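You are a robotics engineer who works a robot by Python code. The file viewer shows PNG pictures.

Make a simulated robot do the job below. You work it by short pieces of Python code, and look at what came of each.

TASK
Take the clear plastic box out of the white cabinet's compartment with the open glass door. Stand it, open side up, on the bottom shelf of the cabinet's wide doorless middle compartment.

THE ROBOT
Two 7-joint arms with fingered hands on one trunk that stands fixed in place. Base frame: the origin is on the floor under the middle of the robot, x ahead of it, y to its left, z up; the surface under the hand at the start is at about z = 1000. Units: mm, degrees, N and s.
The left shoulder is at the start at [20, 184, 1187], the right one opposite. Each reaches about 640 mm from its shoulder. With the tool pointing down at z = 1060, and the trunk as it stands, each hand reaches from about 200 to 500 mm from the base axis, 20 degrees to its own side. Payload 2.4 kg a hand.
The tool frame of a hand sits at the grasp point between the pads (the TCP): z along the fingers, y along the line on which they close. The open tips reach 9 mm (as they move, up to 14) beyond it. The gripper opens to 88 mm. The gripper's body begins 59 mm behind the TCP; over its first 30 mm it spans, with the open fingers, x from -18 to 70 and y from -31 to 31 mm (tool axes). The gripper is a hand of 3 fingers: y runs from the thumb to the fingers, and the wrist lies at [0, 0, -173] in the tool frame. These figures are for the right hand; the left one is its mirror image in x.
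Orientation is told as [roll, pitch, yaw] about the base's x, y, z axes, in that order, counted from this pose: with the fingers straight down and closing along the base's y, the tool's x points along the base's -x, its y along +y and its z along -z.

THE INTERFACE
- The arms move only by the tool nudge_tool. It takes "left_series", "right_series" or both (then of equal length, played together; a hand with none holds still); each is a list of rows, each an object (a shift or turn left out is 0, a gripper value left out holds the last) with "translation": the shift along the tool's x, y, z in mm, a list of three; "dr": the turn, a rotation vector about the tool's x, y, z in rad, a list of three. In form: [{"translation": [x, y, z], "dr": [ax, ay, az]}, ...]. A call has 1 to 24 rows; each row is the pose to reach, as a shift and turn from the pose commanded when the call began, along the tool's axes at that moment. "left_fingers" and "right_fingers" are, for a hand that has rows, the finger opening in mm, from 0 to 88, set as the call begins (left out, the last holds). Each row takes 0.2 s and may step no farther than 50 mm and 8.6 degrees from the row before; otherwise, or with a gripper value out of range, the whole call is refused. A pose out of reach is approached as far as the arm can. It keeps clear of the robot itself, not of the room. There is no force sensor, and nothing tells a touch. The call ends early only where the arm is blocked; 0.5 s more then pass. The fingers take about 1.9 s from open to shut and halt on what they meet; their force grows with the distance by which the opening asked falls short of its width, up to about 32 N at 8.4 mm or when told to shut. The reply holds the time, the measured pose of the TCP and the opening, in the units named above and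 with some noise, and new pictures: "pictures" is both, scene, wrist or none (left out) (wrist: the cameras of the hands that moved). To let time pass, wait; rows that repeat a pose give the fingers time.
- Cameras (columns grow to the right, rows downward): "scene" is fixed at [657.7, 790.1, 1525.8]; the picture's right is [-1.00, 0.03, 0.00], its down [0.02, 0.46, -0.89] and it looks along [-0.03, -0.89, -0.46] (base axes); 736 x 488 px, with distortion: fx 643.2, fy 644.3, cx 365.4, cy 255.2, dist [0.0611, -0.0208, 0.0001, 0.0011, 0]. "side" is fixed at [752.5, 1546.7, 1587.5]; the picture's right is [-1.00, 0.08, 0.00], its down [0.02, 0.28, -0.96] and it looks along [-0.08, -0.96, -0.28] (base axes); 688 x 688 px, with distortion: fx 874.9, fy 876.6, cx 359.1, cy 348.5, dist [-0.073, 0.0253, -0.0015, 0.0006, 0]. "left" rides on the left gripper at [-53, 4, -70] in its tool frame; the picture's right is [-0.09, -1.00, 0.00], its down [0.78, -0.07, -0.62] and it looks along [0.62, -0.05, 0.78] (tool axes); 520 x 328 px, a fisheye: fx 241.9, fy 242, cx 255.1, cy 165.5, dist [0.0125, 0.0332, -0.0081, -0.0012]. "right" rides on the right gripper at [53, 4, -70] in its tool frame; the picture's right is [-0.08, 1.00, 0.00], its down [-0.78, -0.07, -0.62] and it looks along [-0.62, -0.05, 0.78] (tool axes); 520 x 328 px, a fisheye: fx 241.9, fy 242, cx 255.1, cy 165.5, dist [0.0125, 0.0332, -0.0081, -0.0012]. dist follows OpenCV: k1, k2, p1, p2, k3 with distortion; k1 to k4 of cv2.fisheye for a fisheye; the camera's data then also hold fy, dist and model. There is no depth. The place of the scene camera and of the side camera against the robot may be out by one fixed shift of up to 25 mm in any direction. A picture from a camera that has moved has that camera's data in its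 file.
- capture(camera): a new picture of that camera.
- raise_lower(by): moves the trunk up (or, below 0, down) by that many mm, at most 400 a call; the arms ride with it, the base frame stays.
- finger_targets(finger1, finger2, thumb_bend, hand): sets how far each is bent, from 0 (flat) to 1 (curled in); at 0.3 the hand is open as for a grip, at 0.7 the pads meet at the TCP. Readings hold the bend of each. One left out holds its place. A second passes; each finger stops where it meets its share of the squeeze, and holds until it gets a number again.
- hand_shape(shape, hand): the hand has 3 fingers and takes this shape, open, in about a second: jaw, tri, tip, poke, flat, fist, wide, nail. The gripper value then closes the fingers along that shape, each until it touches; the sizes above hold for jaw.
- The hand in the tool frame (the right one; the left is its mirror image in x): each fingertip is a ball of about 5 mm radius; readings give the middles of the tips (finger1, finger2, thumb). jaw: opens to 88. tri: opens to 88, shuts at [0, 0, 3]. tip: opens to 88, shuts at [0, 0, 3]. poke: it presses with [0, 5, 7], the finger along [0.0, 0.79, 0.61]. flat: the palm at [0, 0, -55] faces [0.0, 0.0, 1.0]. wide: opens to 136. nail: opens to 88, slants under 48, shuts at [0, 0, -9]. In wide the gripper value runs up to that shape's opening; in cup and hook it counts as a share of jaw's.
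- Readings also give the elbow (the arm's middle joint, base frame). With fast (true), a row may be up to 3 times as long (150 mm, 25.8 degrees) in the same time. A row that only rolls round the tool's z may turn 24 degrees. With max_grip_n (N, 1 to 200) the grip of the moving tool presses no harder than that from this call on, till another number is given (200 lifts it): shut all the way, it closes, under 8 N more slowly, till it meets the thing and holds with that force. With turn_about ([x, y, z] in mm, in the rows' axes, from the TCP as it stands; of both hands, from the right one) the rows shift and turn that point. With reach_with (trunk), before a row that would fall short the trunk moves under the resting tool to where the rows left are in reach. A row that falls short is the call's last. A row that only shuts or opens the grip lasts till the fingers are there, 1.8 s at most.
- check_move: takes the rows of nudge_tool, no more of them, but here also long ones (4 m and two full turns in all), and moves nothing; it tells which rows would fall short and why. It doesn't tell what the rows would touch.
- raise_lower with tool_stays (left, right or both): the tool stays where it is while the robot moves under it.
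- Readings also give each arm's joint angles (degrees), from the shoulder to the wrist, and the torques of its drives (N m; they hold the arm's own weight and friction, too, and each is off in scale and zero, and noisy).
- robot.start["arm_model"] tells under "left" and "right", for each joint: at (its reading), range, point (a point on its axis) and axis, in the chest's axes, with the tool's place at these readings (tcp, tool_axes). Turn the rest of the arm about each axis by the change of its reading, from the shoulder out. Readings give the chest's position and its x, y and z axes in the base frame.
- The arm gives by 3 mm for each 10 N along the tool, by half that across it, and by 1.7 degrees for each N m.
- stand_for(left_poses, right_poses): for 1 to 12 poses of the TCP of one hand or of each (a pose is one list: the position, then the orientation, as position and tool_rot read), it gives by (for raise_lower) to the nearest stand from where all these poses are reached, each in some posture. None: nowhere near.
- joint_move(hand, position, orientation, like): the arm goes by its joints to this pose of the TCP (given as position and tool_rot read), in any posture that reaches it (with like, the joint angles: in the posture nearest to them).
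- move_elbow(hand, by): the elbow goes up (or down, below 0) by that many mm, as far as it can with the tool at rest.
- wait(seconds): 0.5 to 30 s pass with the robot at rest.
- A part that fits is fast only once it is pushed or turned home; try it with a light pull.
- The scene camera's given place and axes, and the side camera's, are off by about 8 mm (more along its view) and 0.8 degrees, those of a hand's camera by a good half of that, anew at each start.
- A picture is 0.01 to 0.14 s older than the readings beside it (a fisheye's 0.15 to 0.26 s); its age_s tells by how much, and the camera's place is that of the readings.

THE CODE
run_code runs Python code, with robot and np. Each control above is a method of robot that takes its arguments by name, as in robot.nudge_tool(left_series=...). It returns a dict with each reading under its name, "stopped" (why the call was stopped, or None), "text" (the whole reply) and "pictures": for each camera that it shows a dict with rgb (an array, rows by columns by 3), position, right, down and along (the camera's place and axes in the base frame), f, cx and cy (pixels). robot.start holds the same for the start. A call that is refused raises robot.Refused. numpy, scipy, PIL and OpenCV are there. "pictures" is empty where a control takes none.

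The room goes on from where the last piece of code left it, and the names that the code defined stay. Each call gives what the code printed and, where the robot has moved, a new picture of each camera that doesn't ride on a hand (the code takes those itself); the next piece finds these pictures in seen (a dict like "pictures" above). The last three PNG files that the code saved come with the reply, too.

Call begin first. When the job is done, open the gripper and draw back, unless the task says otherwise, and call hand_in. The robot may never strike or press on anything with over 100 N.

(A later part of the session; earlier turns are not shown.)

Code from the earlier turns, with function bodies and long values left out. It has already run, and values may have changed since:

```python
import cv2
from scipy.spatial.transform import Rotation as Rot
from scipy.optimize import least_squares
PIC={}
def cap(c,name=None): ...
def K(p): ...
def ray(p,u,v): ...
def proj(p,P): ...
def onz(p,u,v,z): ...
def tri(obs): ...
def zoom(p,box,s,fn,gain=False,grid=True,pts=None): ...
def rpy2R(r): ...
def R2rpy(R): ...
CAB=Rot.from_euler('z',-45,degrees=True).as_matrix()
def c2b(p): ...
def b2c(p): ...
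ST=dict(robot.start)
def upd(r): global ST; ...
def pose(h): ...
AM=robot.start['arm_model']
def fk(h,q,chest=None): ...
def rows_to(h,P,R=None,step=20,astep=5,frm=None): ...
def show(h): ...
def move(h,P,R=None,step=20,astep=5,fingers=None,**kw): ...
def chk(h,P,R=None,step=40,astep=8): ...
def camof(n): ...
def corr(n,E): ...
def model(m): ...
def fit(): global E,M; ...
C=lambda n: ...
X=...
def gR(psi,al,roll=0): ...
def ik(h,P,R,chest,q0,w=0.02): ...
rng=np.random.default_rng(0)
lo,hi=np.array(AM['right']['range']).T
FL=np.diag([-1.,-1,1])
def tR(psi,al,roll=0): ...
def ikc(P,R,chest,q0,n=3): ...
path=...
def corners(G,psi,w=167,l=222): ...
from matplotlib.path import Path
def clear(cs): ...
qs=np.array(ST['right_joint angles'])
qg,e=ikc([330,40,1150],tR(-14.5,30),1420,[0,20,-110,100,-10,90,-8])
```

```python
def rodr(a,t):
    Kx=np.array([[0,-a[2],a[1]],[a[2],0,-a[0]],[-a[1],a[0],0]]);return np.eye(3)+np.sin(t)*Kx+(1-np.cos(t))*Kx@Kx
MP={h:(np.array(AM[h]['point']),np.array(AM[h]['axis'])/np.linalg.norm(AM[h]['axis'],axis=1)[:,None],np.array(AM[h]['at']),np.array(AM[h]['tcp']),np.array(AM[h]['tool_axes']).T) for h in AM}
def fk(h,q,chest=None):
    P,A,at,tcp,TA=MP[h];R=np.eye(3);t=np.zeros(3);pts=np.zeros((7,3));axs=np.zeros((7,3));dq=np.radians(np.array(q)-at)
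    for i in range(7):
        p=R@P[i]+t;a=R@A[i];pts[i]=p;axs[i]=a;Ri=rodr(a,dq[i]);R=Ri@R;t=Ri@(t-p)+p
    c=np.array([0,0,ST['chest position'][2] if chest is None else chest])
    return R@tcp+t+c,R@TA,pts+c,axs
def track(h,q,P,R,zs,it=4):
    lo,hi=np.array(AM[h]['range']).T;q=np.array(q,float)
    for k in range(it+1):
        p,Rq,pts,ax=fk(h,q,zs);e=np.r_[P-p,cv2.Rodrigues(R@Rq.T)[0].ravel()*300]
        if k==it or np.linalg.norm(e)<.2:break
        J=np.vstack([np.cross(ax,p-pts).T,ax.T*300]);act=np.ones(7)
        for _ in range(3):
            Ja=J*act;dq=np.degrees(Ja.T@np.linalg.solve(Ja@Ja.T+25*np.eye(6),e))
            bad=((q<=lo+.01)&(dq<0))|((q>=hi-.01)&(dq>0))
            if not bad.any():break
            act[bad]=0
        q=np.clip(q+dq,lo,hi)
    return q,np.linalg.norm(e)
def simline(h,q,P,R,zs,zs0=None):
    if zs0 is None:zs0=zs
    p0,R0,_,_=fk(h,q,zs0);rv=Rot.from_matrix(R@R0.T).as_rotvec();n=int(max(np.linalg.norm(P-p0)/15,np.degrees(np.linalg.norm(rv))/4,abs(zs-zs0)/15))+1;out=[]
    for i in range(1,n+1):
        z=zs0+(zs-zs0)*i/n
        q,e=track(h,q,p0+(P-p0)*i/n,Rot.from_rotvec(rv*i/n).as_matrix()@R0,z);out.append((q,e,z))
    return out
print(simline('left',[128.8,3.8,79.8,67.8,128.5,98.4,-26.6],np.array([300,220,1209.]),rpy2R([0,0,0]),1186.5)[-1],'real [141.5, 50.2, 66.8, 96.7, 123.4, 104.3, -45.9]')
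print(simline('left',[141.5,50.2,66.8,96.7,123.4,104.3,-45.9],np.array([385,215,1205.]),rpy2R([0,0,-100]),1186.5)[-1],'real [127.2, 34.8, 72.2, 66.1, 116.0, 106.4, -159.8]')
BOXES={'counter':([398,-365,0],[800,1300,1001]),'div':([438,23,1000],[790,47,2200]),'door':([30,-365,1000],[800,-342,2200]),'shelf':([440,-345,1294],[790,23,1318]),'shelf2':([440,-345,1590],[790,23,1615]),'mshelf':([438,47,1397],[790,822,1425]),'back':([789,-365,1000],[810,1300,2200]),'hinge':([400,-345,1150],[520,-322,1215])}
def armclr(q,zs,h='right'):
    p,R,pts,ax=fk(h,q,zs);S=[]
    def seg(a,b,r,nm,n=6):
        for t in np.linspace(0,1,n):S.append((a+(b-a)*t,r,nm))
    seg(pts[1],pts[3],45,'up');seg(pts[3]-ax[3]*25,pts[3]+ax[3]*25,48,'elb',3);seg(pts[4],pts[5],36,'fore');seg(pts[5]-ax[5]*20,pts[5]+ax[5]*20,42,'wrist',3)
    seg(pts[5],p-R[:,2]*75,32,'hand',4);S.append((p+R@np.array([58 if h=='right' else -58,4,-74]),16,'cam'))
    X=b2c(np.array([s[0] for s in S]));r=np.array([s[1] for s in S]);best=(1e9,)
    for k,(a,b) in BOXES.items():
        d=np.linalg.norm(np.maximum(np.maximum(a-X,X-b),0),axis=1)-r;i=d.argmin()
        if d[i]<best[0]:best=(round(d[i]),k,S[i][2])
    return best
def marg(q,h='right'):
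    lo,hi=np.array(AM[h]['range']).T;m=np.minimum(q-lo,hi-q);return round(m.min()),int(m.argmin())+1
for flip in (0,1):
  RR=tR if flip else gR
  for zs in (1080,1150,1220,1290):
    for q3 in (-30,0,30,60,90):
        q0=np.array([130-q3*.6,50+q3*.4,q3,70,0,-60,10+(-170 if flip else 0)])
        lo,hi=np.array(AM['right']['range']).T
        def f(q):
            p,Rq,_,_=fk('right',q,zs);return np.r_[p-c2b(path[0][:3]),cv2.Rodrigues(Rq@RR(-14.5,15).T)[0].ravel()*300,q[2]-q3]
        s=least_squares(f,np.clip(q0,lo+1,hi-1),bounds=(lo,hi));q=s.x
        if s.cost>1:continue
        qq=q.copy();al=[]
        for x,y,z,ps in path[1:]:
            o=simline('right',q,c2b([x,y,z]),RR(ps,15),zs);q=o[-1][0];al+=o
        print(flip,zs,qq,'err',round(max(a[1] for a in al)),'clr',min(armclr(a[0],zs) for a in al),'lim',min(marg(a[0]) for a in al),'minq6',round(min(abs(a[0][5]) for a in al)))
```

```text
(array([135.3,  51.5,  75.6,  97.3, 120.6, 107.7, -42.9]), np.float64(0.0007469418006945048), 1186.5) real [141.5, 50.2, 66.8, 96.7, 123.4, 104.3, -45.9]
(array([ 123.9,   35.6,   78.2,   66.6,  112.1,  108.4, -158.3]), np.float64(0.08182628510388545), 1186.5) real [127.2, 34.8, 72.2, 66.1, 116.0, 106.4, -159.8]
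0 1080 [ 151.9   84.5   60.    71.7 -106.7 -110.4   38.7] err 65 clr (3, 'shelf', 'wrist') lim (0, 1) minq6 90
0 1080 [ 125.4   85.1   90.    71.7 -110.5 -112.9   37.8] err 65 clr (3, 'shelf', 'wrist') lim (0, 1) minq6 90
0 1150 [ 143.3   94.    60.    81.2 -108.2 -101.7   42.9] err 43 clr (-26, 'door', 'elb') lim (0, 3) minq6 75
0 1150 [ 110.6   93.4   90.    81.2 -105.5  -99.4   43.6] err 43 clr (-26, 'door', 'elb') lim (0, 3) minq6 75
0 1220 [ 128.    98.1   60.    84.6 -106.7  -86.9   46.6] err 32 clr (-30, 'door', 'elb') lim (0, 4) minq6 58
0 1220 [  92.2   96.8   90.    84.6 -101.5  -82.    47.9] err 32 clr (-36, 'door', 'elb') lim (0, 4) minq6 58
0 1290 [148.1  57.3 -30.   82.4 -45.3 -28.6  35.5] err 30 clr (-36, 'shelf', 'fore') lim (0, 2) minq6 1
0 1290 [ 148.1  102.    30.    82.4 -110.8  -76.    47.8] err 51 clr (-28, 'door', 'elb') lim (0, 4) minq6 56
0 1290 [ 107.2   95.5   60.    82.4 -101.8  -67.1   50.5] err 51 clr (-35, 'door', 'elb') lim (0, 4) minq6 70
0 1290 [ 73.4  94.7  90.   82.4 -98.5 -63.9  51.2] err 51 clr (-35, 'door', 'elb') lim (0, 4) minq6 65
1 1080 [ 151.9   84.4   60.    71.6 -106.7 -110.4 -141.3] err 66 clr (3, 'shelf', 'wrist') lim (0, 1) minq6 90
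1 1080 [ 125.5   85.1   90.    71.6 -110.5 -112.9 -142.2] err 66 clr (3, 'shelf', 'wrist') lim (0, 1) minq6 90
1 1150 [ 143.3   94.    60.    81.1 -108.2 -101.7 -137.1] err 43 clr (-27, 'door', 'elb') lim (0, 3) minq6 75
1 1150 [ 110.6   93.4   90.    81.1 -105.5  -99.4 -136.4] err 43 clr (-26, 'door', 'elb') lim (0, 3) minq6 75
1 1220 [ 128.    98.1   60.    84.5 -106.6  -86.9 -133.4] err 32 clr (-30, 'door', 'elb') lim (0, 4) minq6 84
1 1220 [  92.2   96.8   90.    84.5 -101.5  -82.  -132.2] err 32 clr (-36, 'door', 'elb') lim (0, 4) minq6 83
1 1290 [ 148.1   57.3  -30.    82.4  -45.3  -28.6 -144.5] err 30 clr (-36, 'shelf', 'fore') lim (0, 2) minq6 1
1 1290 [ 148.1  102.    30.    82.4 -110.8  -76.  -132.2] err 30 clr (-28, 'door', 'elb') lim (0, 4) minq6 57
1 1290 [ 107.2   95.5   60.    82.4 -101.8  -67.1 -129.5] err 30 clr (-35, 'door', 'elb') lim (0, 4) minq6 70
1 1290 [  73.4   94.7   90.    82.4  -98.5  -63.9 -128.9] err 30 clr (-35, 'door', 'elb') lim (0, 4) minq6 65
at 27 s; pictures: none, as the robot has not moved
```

```python
p0_,R0_,pts0_,ax0_=fk('right',np.zeros(7),0);print(p0_,'\n',R0_.round(3),'\n',pts0_,'\n',ax0_.round(3))
S0=pts0_[1];E0=pts0_[3];W0=pts0_[5]
q4s=np.linspace(2,144,600);Wq=np.array([E0+rodr(ax0_[3],np.radians(t))@(W0-E0)-S0 for t in q4s]);Dq=np.linalg.norm(Wq,axis=1);print(Dq[[0,20,50,100,300,-1]])
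import scipy;print(scipy.__version__)
```

```text
[  19.8 -184.3 -632.9] 
 [[ 0.  1.  0.]
 [ 1. -0.  0.]
 [ 0.  0. -1.]] 
 [[  19.7 -123.1    0.2]
 [  19.7 -184.3    0.2]
 [  19.7 -184.3  -71.7]
 [  -6.5 -184.2 -239. ]
 [  19.8 -184.2 -309.7]
 [  19.7 -184.3 -459.8]
 [  19.7 -184.3 -514.8]] 
 [[ 0. -1.  0.]
 [-1.  0. -0.]
 [ 0.  0. -1.]
 [ 0.  1.  0.]
 [ 0.  0. -1.]
 [-0. -1. -0.]
 [ 0.  0. -1.]]
[460.9 462.3 463.  460.2 400.9 192.8]
1.16.1
at 27 s; pictures: none, as the robot has not moved
```

```python
LO,HI=np.array(AM['right']['range']).T
PH=np.arange(-180,180,5.)
def wrap(a): return (a+180)%360-180
def ikall(P,R,zs,ph=PH):
    # swivel 0 = elbow up, + = elbow to the robot's right (outward)
    W=P-R[:,2]*173.1;S=S0+[0,0,zs];v=W-S;D=np.linalg.norm(v)
    if D>461 or D<194:return None
    k=Dq.argmax();q4=np.interp(-D,-Dq[k:],q4s[k:]);w=E0+rodr(ax0_[3],np.radians(q4))@(W0-E0)-S0;w/=np.linalg.norm(w)
    e=E0-S0;e=e-w*(e@w);e/=np.linalg.norm(e);A=np.stack([w,e,np.cross(w,e)],1)
    u=v/D;up=np.array([0,0,1.])-u*u[2];up/=np.linalg.norm(up);rt=np.cross(u,up)
    en=np.cos(np.radians(ph))[:,None]*up+np.sin(np.radians(ph))[:,None]*rt
    B=np.stack([np.tile(u,(len(ph),1)),en,np.cross(u,en)],2);Rs=B@A.T
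    a=-Rot.from_matrix(Rs).as_euler('YXZ',degrees=True)
    R4=rodr(np.array([0,1.,0]),np.radians(q4));Rf=Rs@R4
    b=-Rot.from_matrix(Rf.transpose(0,2,1)@R@R0_.T).as_euler('ZYZ',degrees=True)
    out=np.zeros((2,len(ph),7))
    a2=np.stack([a[:,0]+180,180-a[:,1],a[:,2]+180],1)
    def fx(a): a=wrap(a);a[:,0]=(a[:,0]+128)%360-128;return a
    a,a2=fx(a),fx(a2)
    m=lambda a:np.minimum(a-LO[:3],HI[:3]-a).min(1)
    a=np.where((m(a)>=m(a2))[:,None],a,a2)
    out[:,:,:3]=a;out[:,:,3]=q4;out[0,:,4:]=wrap(b);out[1,:,4:]=wrap(np.stack([b[:,0]+180,-b[:,1],b[:,2]+180],1))
    El=S+Rs@(E0-S0);F=El+Rf@(pts0_[4]-E0)
    return out,El,F,W,Rf@np.array([0,1.,0])
BA=np.array([b[0] for b in BOXES.values()],float);BB=np.array([b[1] for b in BOXES.values()],float)
def bd(X):
    X=(X@CAB)[...,None,:];return np.linalg.norm(np.maximum(np.maximum(BA-X,X-BB),0),axis=-1).min(-1)
def score(P,R,zs):
    r=ikall(P,R,zs)
    if r is None:return np.full((2,len(PH)),-99.),None
    q,El,F,W,a4=r;S=S0+[0,0,zs]
    c=np.min([bd(El+a4*s)-48 for s in(-22,22)]+[bd(F+(W-F)*t)-36 for t in np.linspace(0,.8,6)]+[bd(S+(El-S)*t)-45 for t in(.5,.75)],0)
    ch=np.linalg.norm(El-[0,0,zs-30],axis=1)-48-125;col=np.linalg.norm(El[:,:2],axis=1)-48-50
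    c=np.minimum(c,np.minimum(ch,col))
    lm=np.minimum(q-LO,HI-q).min(2)
    return np.minimum(np.minimum(c[None],lm*3),np.abs(q[:,:,5])*2),q
def mapit(G,ps,al,RR,br,ZS=range(1060,1541,40)):
    print('G',G,ps,al,'   swivel -180..175')
    for zs in ZS:
        s,q=score(c2b(G),RR(ps,al),zs)
        print(zs,''.join('.' if v<0 else str(min(9,int(v/8))) for v in s[br]))
for x,y,z,ps in [path[i] for i in (0,2,3,5,7,10)]: mapit((x,y,z),ps,15,gR,0)
```

```text
G (556, -202, 1061) -14.5 15    swivel -180..175
1060 ............0123454444443333222222111111010...............210...........
1100 ...........01234544444333221100000000000000................21...........
1140 ..........01234444443322100..............................111............
1180 ........0123444444433210.............................0000001............
1220 ......0112345444443310...........................00000000001......0.....
1260 ...011233454444433210.............................0000000001.....0111...
1300 ....1245544444433210................................01111110.....0110...
1340 ....023444444332210..................................011110.......010...
1380 ....0134443332210.................................................01....
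1420 .....12333221100...................................................0....
1460 .....12111000...........................................................
1500 ........................................................................
1540 ........................................................................
G (400, -140, 1081) -12 15    swivel -180..175
1060 ...............02433211100001111........................................
1100 ..............0234322110000111220.......................................
1140 ..............13432221111112233310............0.........................
1180 .............0233322222222233333321..........10.........................
1220 ............0222222222222222222222220......121..........................
1260 ...........0122222222222222222222210011.012221..........................
1300 ..........1222222222222222222222222..222222221..........................
1340 ......00122111112223444444444444440..044432321................010.......
1380 ....012211111111223345666555444431....134554210..............0..001.....
1420 .....0111000001122345666554444431.....0234443210............0...........
1460 ......01100001122344566654444321.......0234443210..........00...........
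1500 .......0011111223445566555443210.......012344432111000000111............
1540 ........00122233444455544433210.........12234444332123323210............
G (330, -80, 1081) -22 15    swivel -180..175
1060 ........................................................................
1100 ........................................................................
1140 ........................................................................
1180 ........................................................................
1220 ........................................................................
1260 ........................................................................
1300 ........................................................................
1340 ........................................................................
1380 ....0.....................1111......011...011111111111111111111.........
1420 .........................0110........020...1333333332111111110..........
1460 .........................10..........011...02445444433122110............
1500 ........................0............011...023333332221100..............
1540 ....0..................0............0010...0233222211100................
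G (255, 100, 1081) -58 15    swivel -180..175
1060 .......................................012344210........................
1100 ......................................012343210.........................
1140 ...................................00123343210......01..................
1180 .................................11223454310.......0111.................
1220 ..................................12456421.......0011221................
1260 ..................................0134420......0011122220...............
1300 ...................................0131.....00111222222110..............
1340 ....................................00...00112222222211100..............
1380 .......................................01222333332221110................
1420 ......................................01233333333221100......00.........
1460 ......................................1233333333221100......012321......
1500 ......................................01223322221100.......0123320......
1540 ........................................000111000.........01234210......
G (230, 220, 1081) -30 15    swivel -180..175
1060 ..................................01223455666543210.....................
1100 ...................................012345667787643210...................
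1140 ...................................0123455677888764321..................
1180 ....................................01234566788776654210................
1220 .....................................01234567776655554210...............
1260 ......................................01234566655544444310..............
1300 .......................................01234555444444444321.............
1340 ........................................012345444444445554310...........
1380 .........................................012344444444556665432100.......
1420 ..........................................012344445555667876654331......
1460 ..........................................001233455667777888775420......
1500 ............................................0112334445555666655310......
1540 ........................................................................
G (470, 190, 1081) 0 15    swivel -180..175
1060 ........00112222111122222333444556677887776665555444433221100...........
1100 ........01100...........0011233455677877665544433322222111100...........
1140 ........10................001223456778776554433222111100000100..........
1180 ........00.................001234566787665443322111000000000010.........
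1220 ........0...................01234456787655433221100000...00001110.......
1260 ........0...................012334567876544322110000....000011121.......
1300 ........0...................0123445677765433221100000000000111221.......
1340 ........00.................011234556776654432211100000000111222310......
1380 ........1100.............00112334566766655443222111111111222233320......
1420 ........1221110000000001112233445567777666554433333333333333444420......
1460 ........................................................................
1500 ........................................................................
1540 ........................................................................
at 27 s; pictures: none, as the robot has not moved
```

```python
import time
def selfclr(q,zs):
    p,R,pts,ax=fk('right',q,zs);El=pts[3]
    return min(np.linalg.norm(El-[0,0,zs-30])-48-125,np.linalg.norm(El[:2])-98,np.linalg.norm(pts[5]-[0,0,zs-30])-45-125)
def evalpath(wp,sw,RR,br=0,al=15,verbose=False,q=None):
    x,y,ps,zs=wp[0]
    if q is None:
        r=ikall(c2b([x,y,1080]),RR(ps,al),zs,np.array([sw*1.]))
        if r is None:return -200
        q=r[0][br,0]
    worst=[];prev=wp[0]
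    for w in wp[1:]:
        w=np.array(w,float);prev=np.array(prev,float)
        n=int(max(np.linalg.norm(w[:2]-prev[:2])/25,abs(w[2]-prev[2])/7,abs(w[3]-prev[3])/25))+1;seg=[]
        for i in range(1,n+1):
            x,y,ps,zs=prev+(w-prev)*i/n
            q,e=track('right',q,c2b([x,y,1080]),RR(ps,al),zs,it=3)
            a=armclr(q,zs);m=marg(q);b=clear(corners((x,y),ps))
            s=min(a[0]*.8,m[0]*3,b[0]*1.3,b[1],selfclr(q,zs),abs(q[5])*2+15)-e;seg.append((s,a,m,b,round(selfclr(q,zs)),round(e)))
        worst+=[s[0] for s in seg];prev=w
        if verbose:print(w,q,'elb',b2c(fk('right',q,zs)[2][3]),min(seg))
    worst=np.array(worst)
    return -5*np.log(np.exp(-worst/5).sum())
WA=np.array([(396,-161,-14.5,1330),(330,-220,0,1330),(330,-220,45,1330),(305,-170,82,1330),(305,60,82,1330),(330,150,45,1330),(480,190,15,1330)],float)
WB=np.array([(396,-161,-14.5,1440),(330,-80,-22,1440),(265,0,-38,1440),(245,100,-55,1440),(220,215,-50,1420),(240,220,0,1400),(470,190,0,1350)],float)
t=time.time()
for nm,W in(('A',WA),('B',WB)):
    for RR in(gR,tR):
        for br in (0,1):
            print(nm,RR.__name__,br,[round(evalpath(W,sw,RR,br)) for sw in(-60,-40,-20,0,20,40,60)])
print(time.time()-t)
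print(ikall(*pose('right'),1186,np.array([-30.,-20]))[0])
```

```text
A gR 0 [-27, -27, -27, -963, -26, -26, -43]
A gR 1 [-22, -22, -22, -22, -60, -25, -43]
A tR 0 [-22, -22, -22, -61, -26, -26, -43]
A tR 1 [-27, -27, -27, -27, -61, -25, -43]
B gR 0 [-59, -59, -59, -982, -12, -216, -216]
B gR 1 [-11, -10, -7, 2, 0, -214, -214]
B tR 0 [-59, -59, -59, -4, 0, -216, -216]
B tR 1 [-1146, -1146, -1145, -1091, -12, -214, -214]
13.385539293289185
[[[ 170.1  -19.4  -42.9   99.4   20.6  -86.9  -58.7]
  [ 174.9  -13.6  -34.8   99.4   13.9  -84.6  -51.2]]

 [[ 170.1  -19.4  -42.9   99.4 -159.4   86.9  121.3]
  [ 174.9  -13.6  -34.8   99.4 -166.1   84.6  128.8]]]
at 27 s; pictures: none, as the robot has not moved
```

```python
def refine(W,sw,RR,br,T=45,seed=0):
    rg=np.random.default_rng(seed);best=evalpath(W,sw,RR,br);t=time.time();n=0
    while time.time()-t<T:
        V=W.copy();s=sw;k=rg.random()
        if k<.12:s=sw+rg.normal()*10
        elif k<.27:V[rg.integers(len(V)) if rg.random()<.5 else 0:,3]+=rg.normal()*30
        else:
            i=rg.integers(len(V));V[i]+=rg.normal(size=4)*[12,15,6,25]*(rg.random(4)<.6)
        V[0,:3]=W[0,:3];V[-1,:3]=W[-1,:3];V[:,3]=np.clip(V[:,3],1250,1500)
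        v=evalpath(V,s,RR,br);n+=1
        if v>best:best,W,sw=v,V,s
    print('best',round(best,1),'sw',round(sw),'n',n);evalpath(W,sw,RR,br,verbose=True);return W,sw
resB=refine(WB,20,tR,0,T=40)
```

```text
best 27.7 sw 34 n 196
[ 355.4 -101.7  -29.8 1486.1] [  60.3   69.6   55.8  113.4 -148.4  -55.6  -29.1] elb [ 356.  -211.  1422.2] (np.float64(32.99055241290545), (42, 'door', 'elb'), (11, 5), (90, 49), 246, 0)
[ 299.5   -2.3  -46.  1499. ] [  56.2   45.    65.1  106.8 -136.5  -70.7   -6.1] elb [ 357.  -119.  1386.7] (np.float64(42.393006432408626), (53, 'shelf', 'fore'), (18, 5), (55, 70), 207, 0)
[ 222.8  123.   -87.5 1499. ] [  50.7   15.4   81.9   79.5 -119.7  -81.1   25.1] elb [ 299.8  -15.2 1346. ] (np.float64(46.390470699314456), (58, 'shelf', 'elb'), (31, 5), (40, 134), 176, 0)
[ 187.4  200.5  -45.4 1424.2] [  63.4   -1.1   79.2   77.7 -115.9  -90.4   -4.8] elb [ 272.1   54.6 1313.2] (np.float64(61.09928041434803), (108, 'div', 'elb'), (24, 2), (47, 307), 121, 0)
[ 274.7  249.8   13.5 1500. ] [  59.6   -5.2   68.6   45.1 -119.1  -58.3  -79.3] elb [ 252.1   56.8 1372.6] (np.float64(49.399002273603536), (121, 'div', 'elb'), (21, 2), (38, 413), 113, 0)
[ 470.  190.    0. 1451.] [  65.2    5.6   80.1   16.6 -100.9  -55.5 -115. ] elb [ 295.8   38.3 1346.2] (np.float64(39.12437690513419), (49, 'div', 'fore'), (31, 4), (66, 456), 147, 0)
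at 27 s; pictures: none, as the robot has not moved
```

```python
resA=refine(WA,-20,tR,0,T=40)
```

```text
best 5.1 sw -21 n 183
[ 335.5 -221.9   -3.2 1500. ] [ 75.   45.  -13.8 109.1 151.7 -50.2  32.2] elb [ 374.9 -130.9 1433. ] (np.float64(20.986328902372115), (38, 'shelf', 'fore'), (7, 5), (123, 40), 225, 0)
[ 312.3 -202.4   47.3 1486. ] [ 69.5  33.2 -24.4 112.2 136.8 -67.7   5.1] elb [ 365.9  -92.6 1395.6] (np.float64(28.59980861005585), (52, 'shelf', 'fore'), (26, 5), (22, 75), 212, 0)
[ 305. -170.   82. 1461.] [ 72.8  20.6 -34.3 118.2 128.9 -73.6 -14.9] elb [ 356.8  -42.5 1375.9] (np.float64(6.499682213506423), (51, 'shelf', 'fore'), (27, 4), (5, 145), 195, 0)
[ 306.8   41.8   89.1 1463.3] [ 93.9  -9.8 -15.7 114.6 140.8 -41.1   1. ] elb [ 288.8   75.8 1454.4] (np.float64(31.196372933697692), (48, 'div', 'elb'), (24, 4), (24, 186), 184, 0)
[ 362.6  181.6   61.1 1326.5] [123.1   2.   12.  100.5 136.8  11.5  29. ] elb [ 297.7   33.3 1436.1] (np.float64(21.07507044219274), (64, 'div', 'cam'), (23, 2), (80, 469), 154, 0)
[ 480.   190.    15.  1360.2] [101.5   3.4   7.   56.3 154.   34.5  47.4] elb [ 321.1   45.3 1382.7] (np.float64(29.97251856225608), (47, 'mshelf', 'fore'), (10, 5), (62, 452), 156, 0)
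at 27 s; pictures: none, as the robot has not moved
```

```python
def simpath(wps,RR=gR,q=None,zs0=None):
    q=np.array(ST['right_joint angles']) if q is None else q
    zs0=ST['chest position'][2] if zs0 is None else zs0
    for x,y,z,ps,al,zs in wps:
        o=simline('right',q,c2b([x,y,z]),RR(ps,al),zs,zs0);q=o[-1][0];zs0=zs;pts=fk('right',q,zs)[2]
        print((x,y,z,ps,al,zs),q,'err',round(max(a[1] for a in o)),'E',b2c(pts[3]),'W',b2c(pts[5]),min(armclr(a[0],a[2]) for a in o),min(marg(a[0]) for a in o))
    return q
for zs in (1230,1280):
    q=simpath([(362,-17,1250+zs-1186,60,0,zs),(370,-150,1200,-12,0,zs),(440,-172,1135,-13,30,zs),(530,-195,1112,-14,48,zs),(552,-201,1092,-14,48,zs),(480,-183,1088,-14,28,zs),(385,-158,1088,-14,0,zs)]);print()
ql=np.array(ST['left_joint angles']);ql2=ql.copy();ql2[5]=-50
p,R,pts,_=fk('left',ql2);print(p,R[:,2],R@np.array([.62,-.05,.78]),pts[5])
```

```text
(362, -17, 1294, 60, 0, 1230) [166.5 -23.  -49.   99.8  25.2 -88.8 -63.7] err 0 E [ 140.4  -13.7 1447.8] W [ 361.9  -17.  1467.1] (35, 'div', 'wrist') (0, 2)
(370, -150, 1200, -12, 0, 1230) [153.7 -12.5 -75.1 122.   31.5 -66.3 -30.2] err 0 E [ 204.4  -18.1 1441.5] W [ 370.  -149.9 1373.1] (37, 'div', 'wrist') (0, 2)
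(440, -172, 1135, -13, 30, 1230) [169.    7.1 -55.9 136.1  61.7  -4.  -57.3] err 0 E [ 222.3 -110.4 1457.8] W [ 355.7 -152.3 1284.9] (24, 'shelf', 'wrist') (1, 1)
(530, -195, 1112, -14, 48, 1230) [165.7  30.2 -49.3 123.3  18.3  25.2 -19.9] err 2 E [ 287.7 -167.5 1416.5] W [ 405.2 -163.8 1227.8] (18, 'shelf', 'wrist') (0, 1)
(552, -201, 1092, -14, 48, 1230) [160.9  36.2 -47.1 115.9  17.6  25.1 -20.3] err 0 E [ 309.  -173.3 1396.1] W [ 427.2 -169.8 1207.8] (14, 'shelf', 'fore') (6, 1)
(480, -183, 1088, -14, 28, 1230) [161.6  22.9 -52.  124.4  23.8   1.5 -20.1] err 0 E [ 281.8 -137.3 1426.6] W [ 401.1 -163.2 1240.8] (15, 'shelf', 'fore') (8, 1)
(385, -158, 1088, -14, 0, 1230) [158.4  12.2 -56.1 128.9  22.4 -31.  -16.7] err 0 E [ 264.3  -97.8 1437.9] W [ 385.  -157.9 1261.1] (10, 'shelf', 'wrist') (9, 1)

(362, -17, 1344, 60, 0, 1280) [166.5 -23.  -49.   99.8  25.2 -88.8 -63.8] err 0 E [ 140.5  -13.6 1497.8] W [ 362.  -17. 1517.] (35, 'div', 'wrist') (-1, 2)
(370, -150, 1200, -12, 0, 1280) [150.3  -8.  -70.4 128.8  38.5 -54.5 -35.1] err 0 E [ 227.5  -20.7 1484.7] W [ 370.  -149.9 1373.1] (36, 'shelf', 'wrist') (0, 2)
(440, -172, 1135, -13, 30, 1280) [167.6  21.3 -51.6 138.   19.3  13.1 -17.4] err 0 E [ 263.2 -147.4 1487.1] W [ 355.6 -152.4 1284.9] (22, 'shelf', 'wrist') (0, 1)
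(530, -195, 1112, -14, 48, 1280) [158.9  40.4 -45.5 121.7  13.6  34.9 -17.3] err 0 E [ 319.4 -180.7 1432.2] W [ 405.2 -163.8 1227.8] (16, 'shelf', 'fore') (3, 1)
(552, -201, 1092, -14, 48, 1280) [153.4  45.7 -42.1 113.4  13.4  33.2 -18.3] err 0 E [ 335.2 -185.  1409.6] W [ 427.2 -169.8 1207.8] (4, 'shelf', 'fore') (13, 1)
(480, -183, 1088, -14, 28, 1280) [156.7  34.  -47.4 123.6  20.2  12.7 -18.5] err 0 E [ 314.1 -158.4 1445.4] W [ 401.1 -163.2 1240.8] (7, 'shelf', 'fore') (13, 1)
(385, -158, 1088, -14, 0, 1280) [153.9  23.2 -50.9 129.3  22.2 -18.2 -16.5] err 0 E [ 300.5 -119.6 1463.2] W [ 385.  -157.9 1261.1] (11, 'shelf', 'wrist') (13, 1)

[ 268.7  316.7 1530.3] [ 0.2 -0.1  1. ] [ 0.4 -0.6  0.6] [ 232.6  337.  1362.3]
at 27 s; pictures: none, as the robot has not moved
```

```python
for G,al in(((552,-201,1092),40),((470,-180,1088),30),((390,-160,1088),20)):
    for br in(0,1):mapit(G,-14,al,gR,br,range(1060,1341,40))
p,R,pts,_=fk('left',ql2)
try:
    for q6 in (60,5,-50):
        qq=ql.copy();qq[5]=q6;qq[0]=160;p,R,pts,_=fk('left',qq);t0=ST['t']
        upd(robot.joint_move(hand='left',position=p.tolist(),orientation=R2rpy(R).tolist(),like=qq.tolist()));show('left');print(ST['t']-t0)
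except robot.Refused as e:print(e)
robot.wait(seconds=.5);cap('left','lup');zoom(PIC['lup'],(0,0,520,328),2,'a.png')
```

```text
G (552, -201, 1092) -14 40    swivel -180..175
1060 ..........01234455554444443333333310........00..............001.........
1100 .........0123444455444433333222222210......011000.............00........
1140 ......00123444445544443332222111111110....012210..............0110......
1180 ...001233455555544443332211100000000000.0111210...............0122100...
1220 ....023466665555444332211000...........00000110...............012320....
1260 .....12345655554443321100..................0000...............01220.....
1300 .....012334555444332110......................00..............01210......
1340 ......0012334444332210........................0.............00110.......
G (552, -201, 1092) -14 40    swivel -180..175
1060 ..........0123445555444444333333330.........00..............001.........
1100 .........01234444554444333332222222........011000.............00........
1140 ......00123444445544443332222111111..0....012210..............0110......
1180 ...001233455555544443332211100000000000.0111210...............01221000..
1220 ...1234566665555444332211000...........00000110...............012333220.
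1260 ...1245666655554443321100..................0000...............012444420.
1300 ...02356655555444332110......................00..............0123334420.
1340 ...0235555554444332210........................0.............00122234421.
G (470, -180, 1088) -14 30    swivel -180..175
1060 .............024566665544444444310......................................
1100 ............0135666655544444555421............00........................
1140 ............13466666555555555555321..........00.........................
1180 ...........1245666655555555555554321.......011..........................
1220 .........01345555555555544444444432110...01210..........................
1260 .......0123555555555554444333333333..21123421..................00.......
1300 ....012345666655655554433333332222....2333421..................12210....
1340 .....0123445555555554433322222221.....0233321.................01210.....
G (470, -180, 1088) -14 30    swivel -180..175
1060 .............024566665544444444310......................................
1100 ............0135666655544444555421............00........................
1140 ............13466666555555555555321..........00.........................
1180 ...........1245666655555555555554321.......011..........................
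1220 .........01345555555555544444444432110...01210..........................
1260 .......01235555555555544443333333333321123421..................00.......
1300 ...112334566665565555443333333222333333333421..................12321110.
1340 ...124666555555555554433322222222222222233321.................013344531.
G (390, -160, 1088) -14 20    swivel -180..175
1060 ...............12443221000000000........................................
1100 ..............024443211100000111........................................
1140 .............01222222211111112221.......................................
1180 .............011111111111111111111......................................
1220 ........................................................................
1260 ........................................................................
1300 .........00000000000000000000000000...0000000...........................
1340 .....00111111111111111111111111110....0111110..................1100.....
G (390, -160, 1088) -14 20    swivel -180..175
1060 ...............12443221000000000........................................
1100 ..............024443211100000111........................................
1140 .............01222222211111112221.......................................
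1180 .............011111111111111111111......................................
1220 ........................................................................
1260 ........................................................................
1300 .........000000000000000000000000000000000000...........................
1340 .....0011111111111111111111111111111111111110..................1100.....
left base [ 363.5  264.7 1218. ] cab [  69.9  444.2 1218. ] rpy [-32.6 -39.7  12. ] w 88.0 
   q [156.8, 77.5, 49.7, 107.4, 113.8, 61.0, -61.7] elbow cab [-246.8  337.3 1244.7] chest 1186.1 
   tq [4.87, -4.83, 3.63, -0.74, -0.1, -0.2, -0.02]
1.6000000000000014
left base [ 402.6  255.6 1374.5] cab [ 103.9  465.4 1374.5] rpy [-115.8  -55.2   82.9] w 88.0 
   q [155.5, 77.8, 50.9, 107.6, 107.5, 6.2, -55.9] elbow cab [-247.8  338.  1247.2] chest 1189.2 
   tq [5.16, -5.44, 3.23, -0.78, -0.11, -0.27, 0.06]
1.5
left base [ 313.8  316.9 1496.1] cab [  -2.2  446.  1496.1] rpy [-166.3  -16.1  119.8] w 88.0 
   q [159.1, 76.5, 47.1, 106.9, 115.1, -49.4, -62.3] elbow cab [-250.2  338.6 1251.9] chest 1186.6 
   tq [3.83, -5.82, 3.54, -1.39, -0.03, -0.12, 0.06]
1.5999999999999979
at 32 s; pictures: scene, side, a.png
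```

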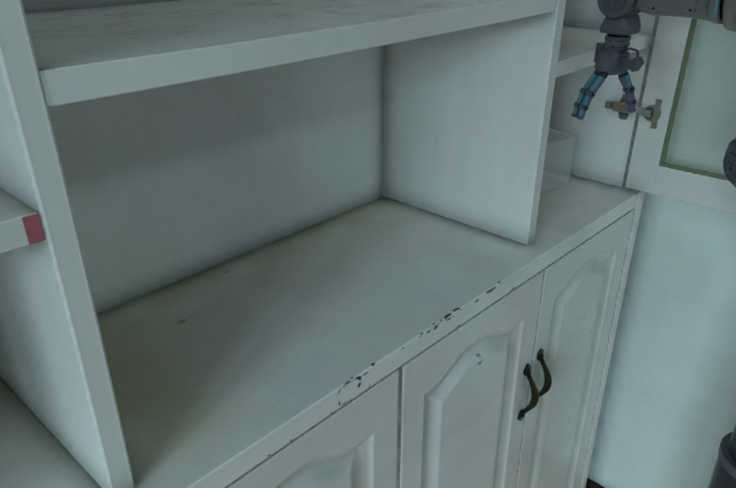

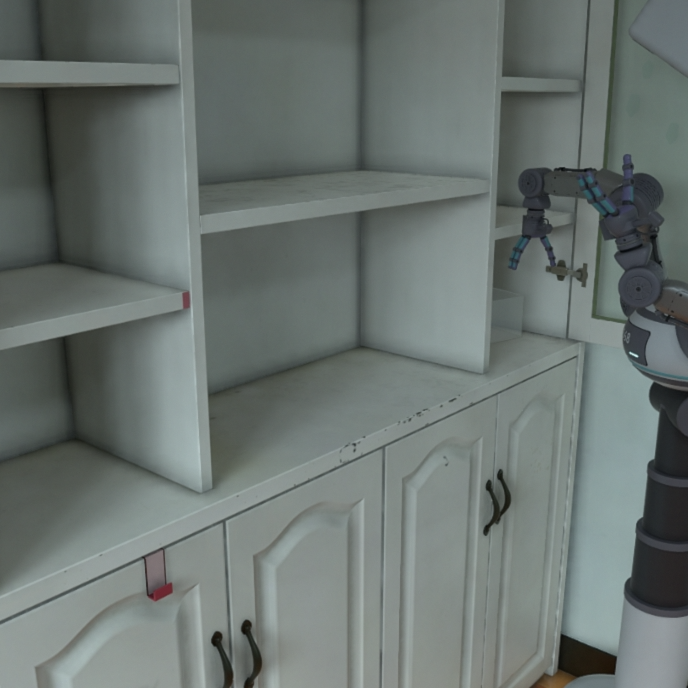

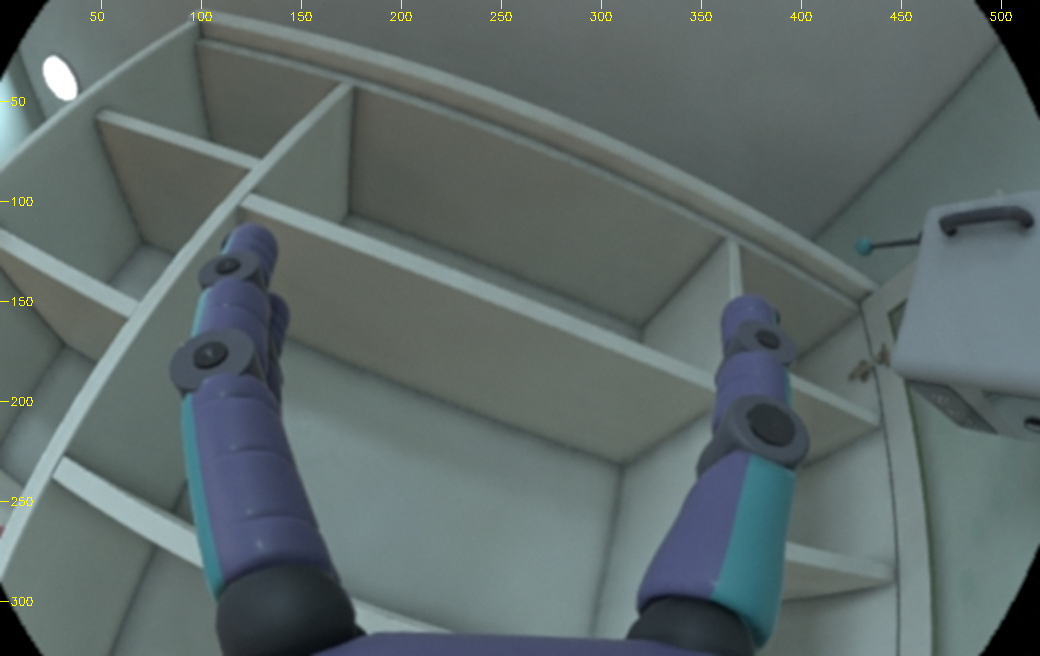

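```python
def onplane(p,u,v,ax,val):
    o,d=ray(p,u,v);o,d=b2c(o),b2c(d);return o+d*(val-o[ax])/d[ax]
print('head corner',tri([(C('lup'),447,186),(C('side0'),629,32)]))
for uv in((500,22),(410,118)):print('ceiling',onplane(C('lup'),*uv,1,-400))
print('cab top',onplane(C('lup'),438,146,0,420),onplane(C('lup'),300,75,0,420))
print('shelf2',onplane(C('lup'),446,291,0,440))
o,d=ray(C('lup'),432,123)
for y in(100,0,-100):print('antenna',o+d*(y-o[1])/d[1],b2c(o+d*(y-o[1])/d[1]))
for q6 in (20,80):
    qq=ql.copy();qq[5]=q6;qq[0]=160;p,R,pts,_=fk('left',qq)
    upd(robot.joint_move(hand='left',position=p.tolist(),orientation=R2rpy(R).tolist(),like=qq.tolist()))
show('left')
for zs in (1140,1180):
    q=simpath([(362,-17,1250+zs-1186,60,0,zs),(370,-150,1170,-12,0,zs),(440,-172,1135,-13,25,zs),(530,-195,1115,-14,42,zs),(552,-201,1092,-14,42,zs),(480,-183,1088,-14,28,zs),(390,-160,1088,-14,10,zs)]);print()
```

```text
head corner (array([ 160.8,  -32. , 1698.8]), [0.2, 0.2])
ceiling [-194.8 -400.  2584.8]
ceiling [ 535.4 -400.  2585.9]
cab top [ 420.  -416.5 2282.1] [ 420.   341.1 2258.6]
shelf2 [ 440.  -334.1 1606.3]
antenna [ 192.4  100.  1727.1] [  65.3  206.7 1727.1]
antenna [ 163.9    0.  1831.1] [ 115.9  115.9 1831.1]
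antenna [ 135.3 -100.  1935. ] [ 166.4   25.  1935. ]
left base [ 323.   285.6 1178. ] cab [  26.4  430.3 1178. ] rpy [-18.4 -23.5   2.9] w 88.0 
   q [159.6, 77.1, 45.9, 107.9, 114.3, 79.9, -61.9] elbow cab [-248.2  336.4 1248.1] chest 1187.1 
   tq [5.2, -5.78, 3.52, -1.35, 0.0, -0.16, 0.01]
(362, -17, 1204, 60, 0, 1140) [166.5 -23.  -49.   99.8  25.2 -88.8 -63.7] err 0 E [ 140.4  -13.7 1357.8] W [ 361.9  -17.  1377.1] (35, 'div', 'wrist') (0, 2)
(370, -150, 1170, -12, 0, 1140) [157.2 -14.5 -78.9 110.6  25.5 -80.1 -25.8] err 0 E [ 187.9  -22.9 1357.6] W [ 369.9 -149.9 1343.1] (21, 'shelf', 'wrist') (0, 2)
(440, -172, 1135, -13, 25, 1140) [157.9 -11.4 -73.7 120.7  42.1 -44.6 -34.8] err 0 E [ 196.7  -31.7 1359.3] W [ 368.7 -155.4 1291.9] (16, 'shelf', 'wrist') (9, 2)
(530, -195, 1115, -14, 42, 1140) [160.1   6.4 -61.8 113.4  56.  -14.6 -46.8] err 0 E [ 244.1  -86.5 1357.1] W [ 417.6 -166.9 1243.6] (-6, 'shelf', 'wrist') (10, 1)
(552, -201, 1092, -14, 42, 1140) [158.1  14.  -58.7 108.6  56.9 -10.3 -48.7] err 0 E [ 269.1 -103.9 1345.6] W [ 439.6 -172.9 1220.6] (6, 'shelf', 'wrist') (10, 1)
(480, -183, 1088, -14, 28, 1140) [154.7   0.4 -66.9 118.8  51.  -29.9 -40.6] err 0 E [ 241.3  -55.7 1351.9] W [ 401.1 -163.3 1240.8] (10, 'shelf', 'wrist') (13, 1)
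(390, -160, 1088, -14, 10, 1140) [154.3 -11.2 -72.9 128.   39.3 -50.7 -34. ] err 0 E [ 207.1  -22.5 1352.7] W [ 360.8 -152.6 1258.5] (12, 'shelf', 'wrist') (12, 2)

(362, -17, 1244, 60, 0, 1180) [166.5 -23.  -49.   99.8  25.2 -88.8 -63.7] err 0 E [ 140.4  -13.7 1397.8] W [ 361.9  -17.  1417.1] (35, 'div', 'wrist') (0, 2)
(370, -150, 1170, -12, 0, 1180) [154.9 -13.5 -76.6 118.6  29.2 -70.9 -28.6] err 0 E [ 197.6  -18.9 1393.6] W [ 370.  -149.9 1343.1] (20, 'shelf', 'wrist') (0, 2)
(440, -172, 1135, -13, 25, 1180) [157.8  -7.2 -68.8 126.7  48.4 -34.1 -40.7] err 0 E [ 210.6  -41.6 1399.1] W [ 368.7 -155.4 1291.9] (14, 'shelf', 'wrist') (10, 2)
(530, -195, 1115, -14, 42, 1180) [166.4  17.2 -53.9 117.1  59.    1.5 -55.8] err 0 E [ 256.1 -133.1 1392.6] W [ 417.6 -166.9 1243.6] (-8, 'shelf', 'wrist') (4, 1)
(552, -201, 1092, -14, 42, 1180) [164.3  25.6 -51.1 111.2  57.5   5.3 -56.6] err 0 E [ 281.1 -151.5 1375. ] W [ 439.6 -172.9 1220.6] (5, 'shelf', 'wrist') (4, 1)
(480, -183, 1088, -14, 28, 1180) [155.5   7.3 -61.  122.4  59.1 -18.7 -49.6] err 0 E [ 258.7  -77.1 1388.2] W [ 401.1 -163.3 1240.8] (9, 'shelf', 'wrist') (8, 1)
(390, -160, 1088, -14, 10, 1180) [152.1  -6.2 -68.3 132.7  47.1 -40.9 -40.2] err 0 E [ 228.6  -29.7 1388.2] W [ 360.8 -152.6 1258.5] (10, 'shelf', 'wrist') (11, 4)
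at 36 s; pictures: scene, side
```

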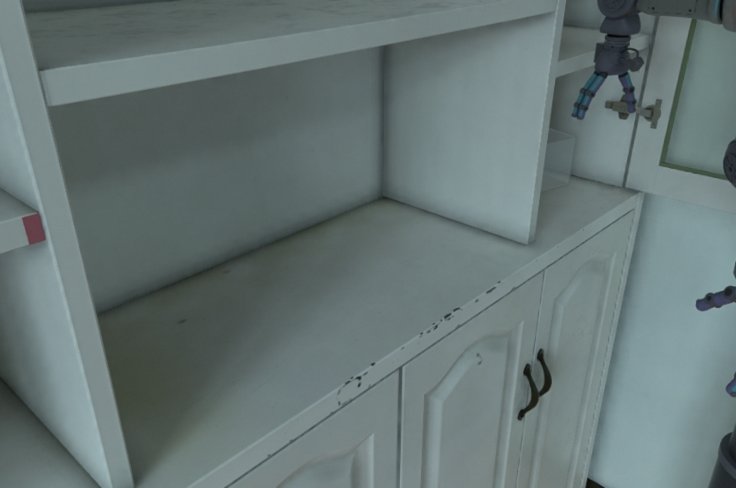

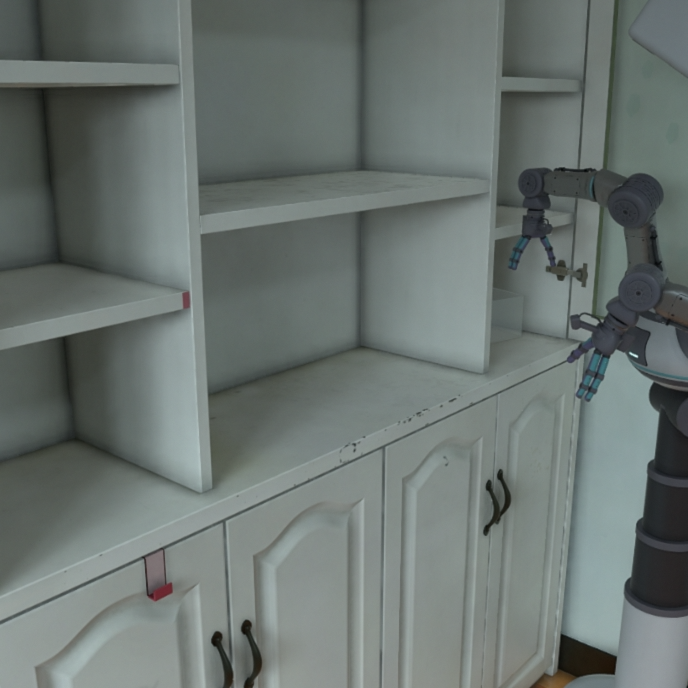

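```python
def state():
    q=np.array(ST['right_joint angles']);zs=ST['chest position'][2];p,R,pts,ax=fk('right',q,zs)
    print('   W',b2c(pts[5]),'E',b2c(pts[3]),'clr',armclr(q,zs),'lim',marg(q))
def go(x,y,z,ps,al,roll=0,**kw):
    r=move('right',c2b([x,y,z]),gR(ps,al,roll),**kw);state();return r
upd(robot.raise_lower(by=-80))
q=simpath([(350,-90,1160,20,0,1106),(350,-150,1110,-12,0,1106),(400,-163,1090,-13,20,1106)])
go(350,-90,1160,20,0)
go(350,-150,1110,-12,0)
```

```text
(350, -90, 1160, 20, 0, 1106) [166.9 -22.9 -63.5 109.9  21.9 -85.3 -40.6] err 0 E [ 138.5  -21.  1327. ] W [ 349.8  -89.9 1333.1] (37, 'div', 'wrist') (0, 2)
(350, -150, 1110, -12, 0, 1106) [160.4 -17.  -76.  120.8  24.2 -72.5 -26.1] err 0 E [ 172.1  -23.8 1326.6] W [ 350.  -149.9 1283.1] (36, 'shelf', 'wrist') (0, 2)
(400, -163, 1090, -13, 20, 1106) [161.9 -16.1 -72.4 128.2  36.4 -46.2 -32. ] err 0 E [ 171.7  -29.  1328.7] W [ 342.3 -149.6 1252.6] (38, 'shelf', 'wrist') (6, 2)
right base [ 184.8 -311.2 1158.4] cab [ 350.7  -89.4 1158.4] rpy [  -0.1    0.1 -115.2] w 88.1 
   q [165.0, -23.5, -65.6, 110.4, 23.4, -85.6, -42.6] elbow cab [ 141.7  -15.1 1326.5] chest 1107.2 
   tq [2.86, 0.03, -0.42, -1.95, -0.04, 0.04, -0.08]
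   W [ 350.4  -91.  1332. ] E [ 141.5  -15.1 1325.7] clr (41, 'shelf', 'wrist') lim (0, 2)
right base [ 139.3 -354.3 1108.8] cab [ 349.  -152.  1108.8] rpy [   0.3    0.1 -147. ] w 88.1 
   q [159.7, -17.3, -77.4, 121.5, 25.0, -72.3, -27.8] elbow cab [ 174.8  -22.8 1327.1] chest 1107.2 
   tq [2.33, -2.18, -0.28, -1.9, 0.02, 0.04, -0.01]
   W [ 347.3 -152.5 1283.1] E [ 172.9  -21.6 1326.7] clr (39, 'shelf', 'wrist') lim (6, 2)
at 42 s; pictures: scene, side
```

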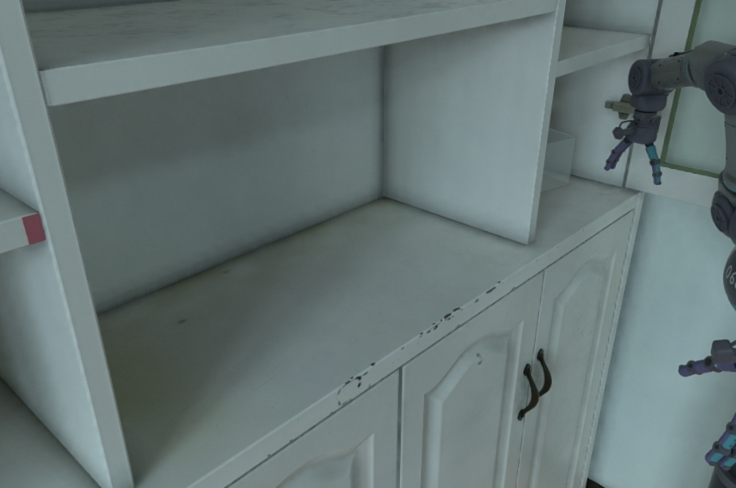

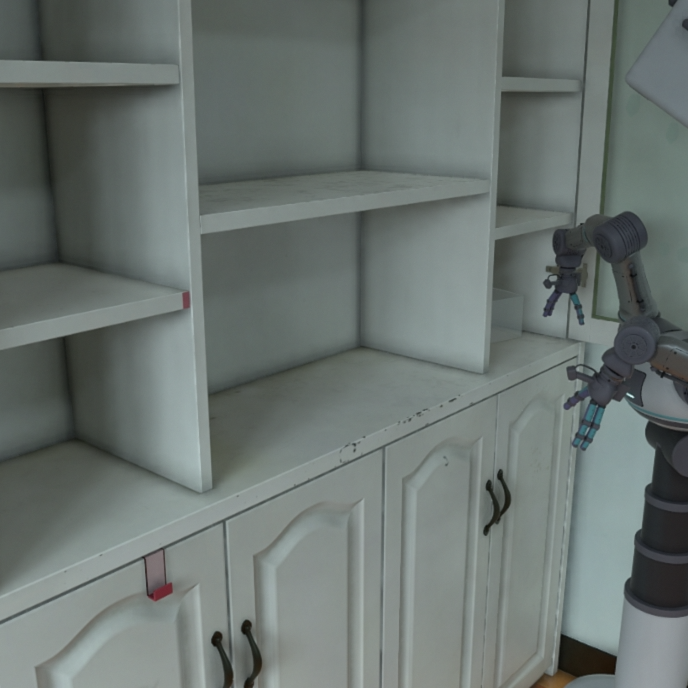

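```python
go(420,-168,1092,-13,25)
upd(robot.move_elbow(hand='right',by=-70));show('right');state()
robot.wait(seconds=.5);cap('right','r4');zoom(PIC['r4'],(0,0,520,328),3,'a.png',pts=proj(C('r4'),list(model(M).values())))
q=simpath([(470,-180,1092,-14,45,1106),(530,-195,1092,-14,50,1106),(556,-202,1092,-14,50,1106),(480,-183,1088,-14,35,1106),(390,-160,1088,-14,15,1106)])
```

```text
right base [ 177.7 -416.4 1091.3] cab [ 420.1 -168.8 1091.3] rpy [  24.7    0.2 -148.4] w 88.1 
   q [161.8, -13.9, -71.6, 127.3, 40.3, -40.7, -34.3] elbow cab [ 177.6  -35.5 1329.2] chest 1107.2 
   tq [2.71, -2.3, -0.4, -2.11, 0.02, 0.08, -0.07]
   W [ 348.8 -152.5 1249.5] E [ 178.8  -34.6 1331.1] clr (45, 'shelf', 'wrist') lim (8, 1)
right base [ 179.5 -415.9 1092.5] cab [ 421.  -167.2 1092.5] rpy [  24.7    0.2 -148.3] w 88.1 
   q [129.6, -16.4, -98.6, 127.1, 68.9, -68.1, -57.8] elbow cab [ 241.9   38.8 1259.9] chest 1107.5 
   tq [5.36, -0.7, -1.13, -1.47, 0.08, 0.05, -0.06]
   W [ 350.  -152.5 1249.2] E [ 241.3   41.1 1261.6] clr (40, 'shelf', 'wrist') lim (7, 2)
(470, -180, 1092, -14, 45, 1106) [127.8 -15.5 -92.9 131.9  97.8 -54.7 -73.2] err 0 E [ 248.8   43.3 1252.8] W [ 351.2 -150.3 1214.4] (42, 'shelf', 'wrist') (6, 2)
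(530, -195, 1092, -14, 50, 1106) [124.2  -5.9 -89.2 119.1 107.3 -51.2 -73.4] err 0 E [ 286.1   23.5 1241.1] W [ 401.3 -162.8 1203.2] (38, 'shelf', 'wrist') (9, 2)
(556, -202, 1092, -14, 50, 1106) [123.1  -1.1 -88.2 111.  106.1 -49.8 -69.5] err 0 E [ 301.7   10.6 1236.5] W [ 427.3 -169.8 1203.2] (34, 'shelf', 'wrist') (19, 2)
(480, -183, 1088, -14, 35, 1106) [127.5 -10.  -93.4 120.9  83.6 -59.3 -60.7] err 0 E [ 267.1   29.  1253.5] W [ 383.6 -158.9 1229.8] (24, 'shelf', 'wrist') (13, 2)
(390, -160, 1088, -14, 15, 1106) [129.9 -17.8 -99.9 126.8  58.6 -74.7 -53.3] err 0 E [ 235.8   43.7 1260.8] W [ 346.5 -149.1 1255.2] (26, 'shelf', 'wrist') (5, 2)
at 45 s; pictures: scene, side, a.png
```

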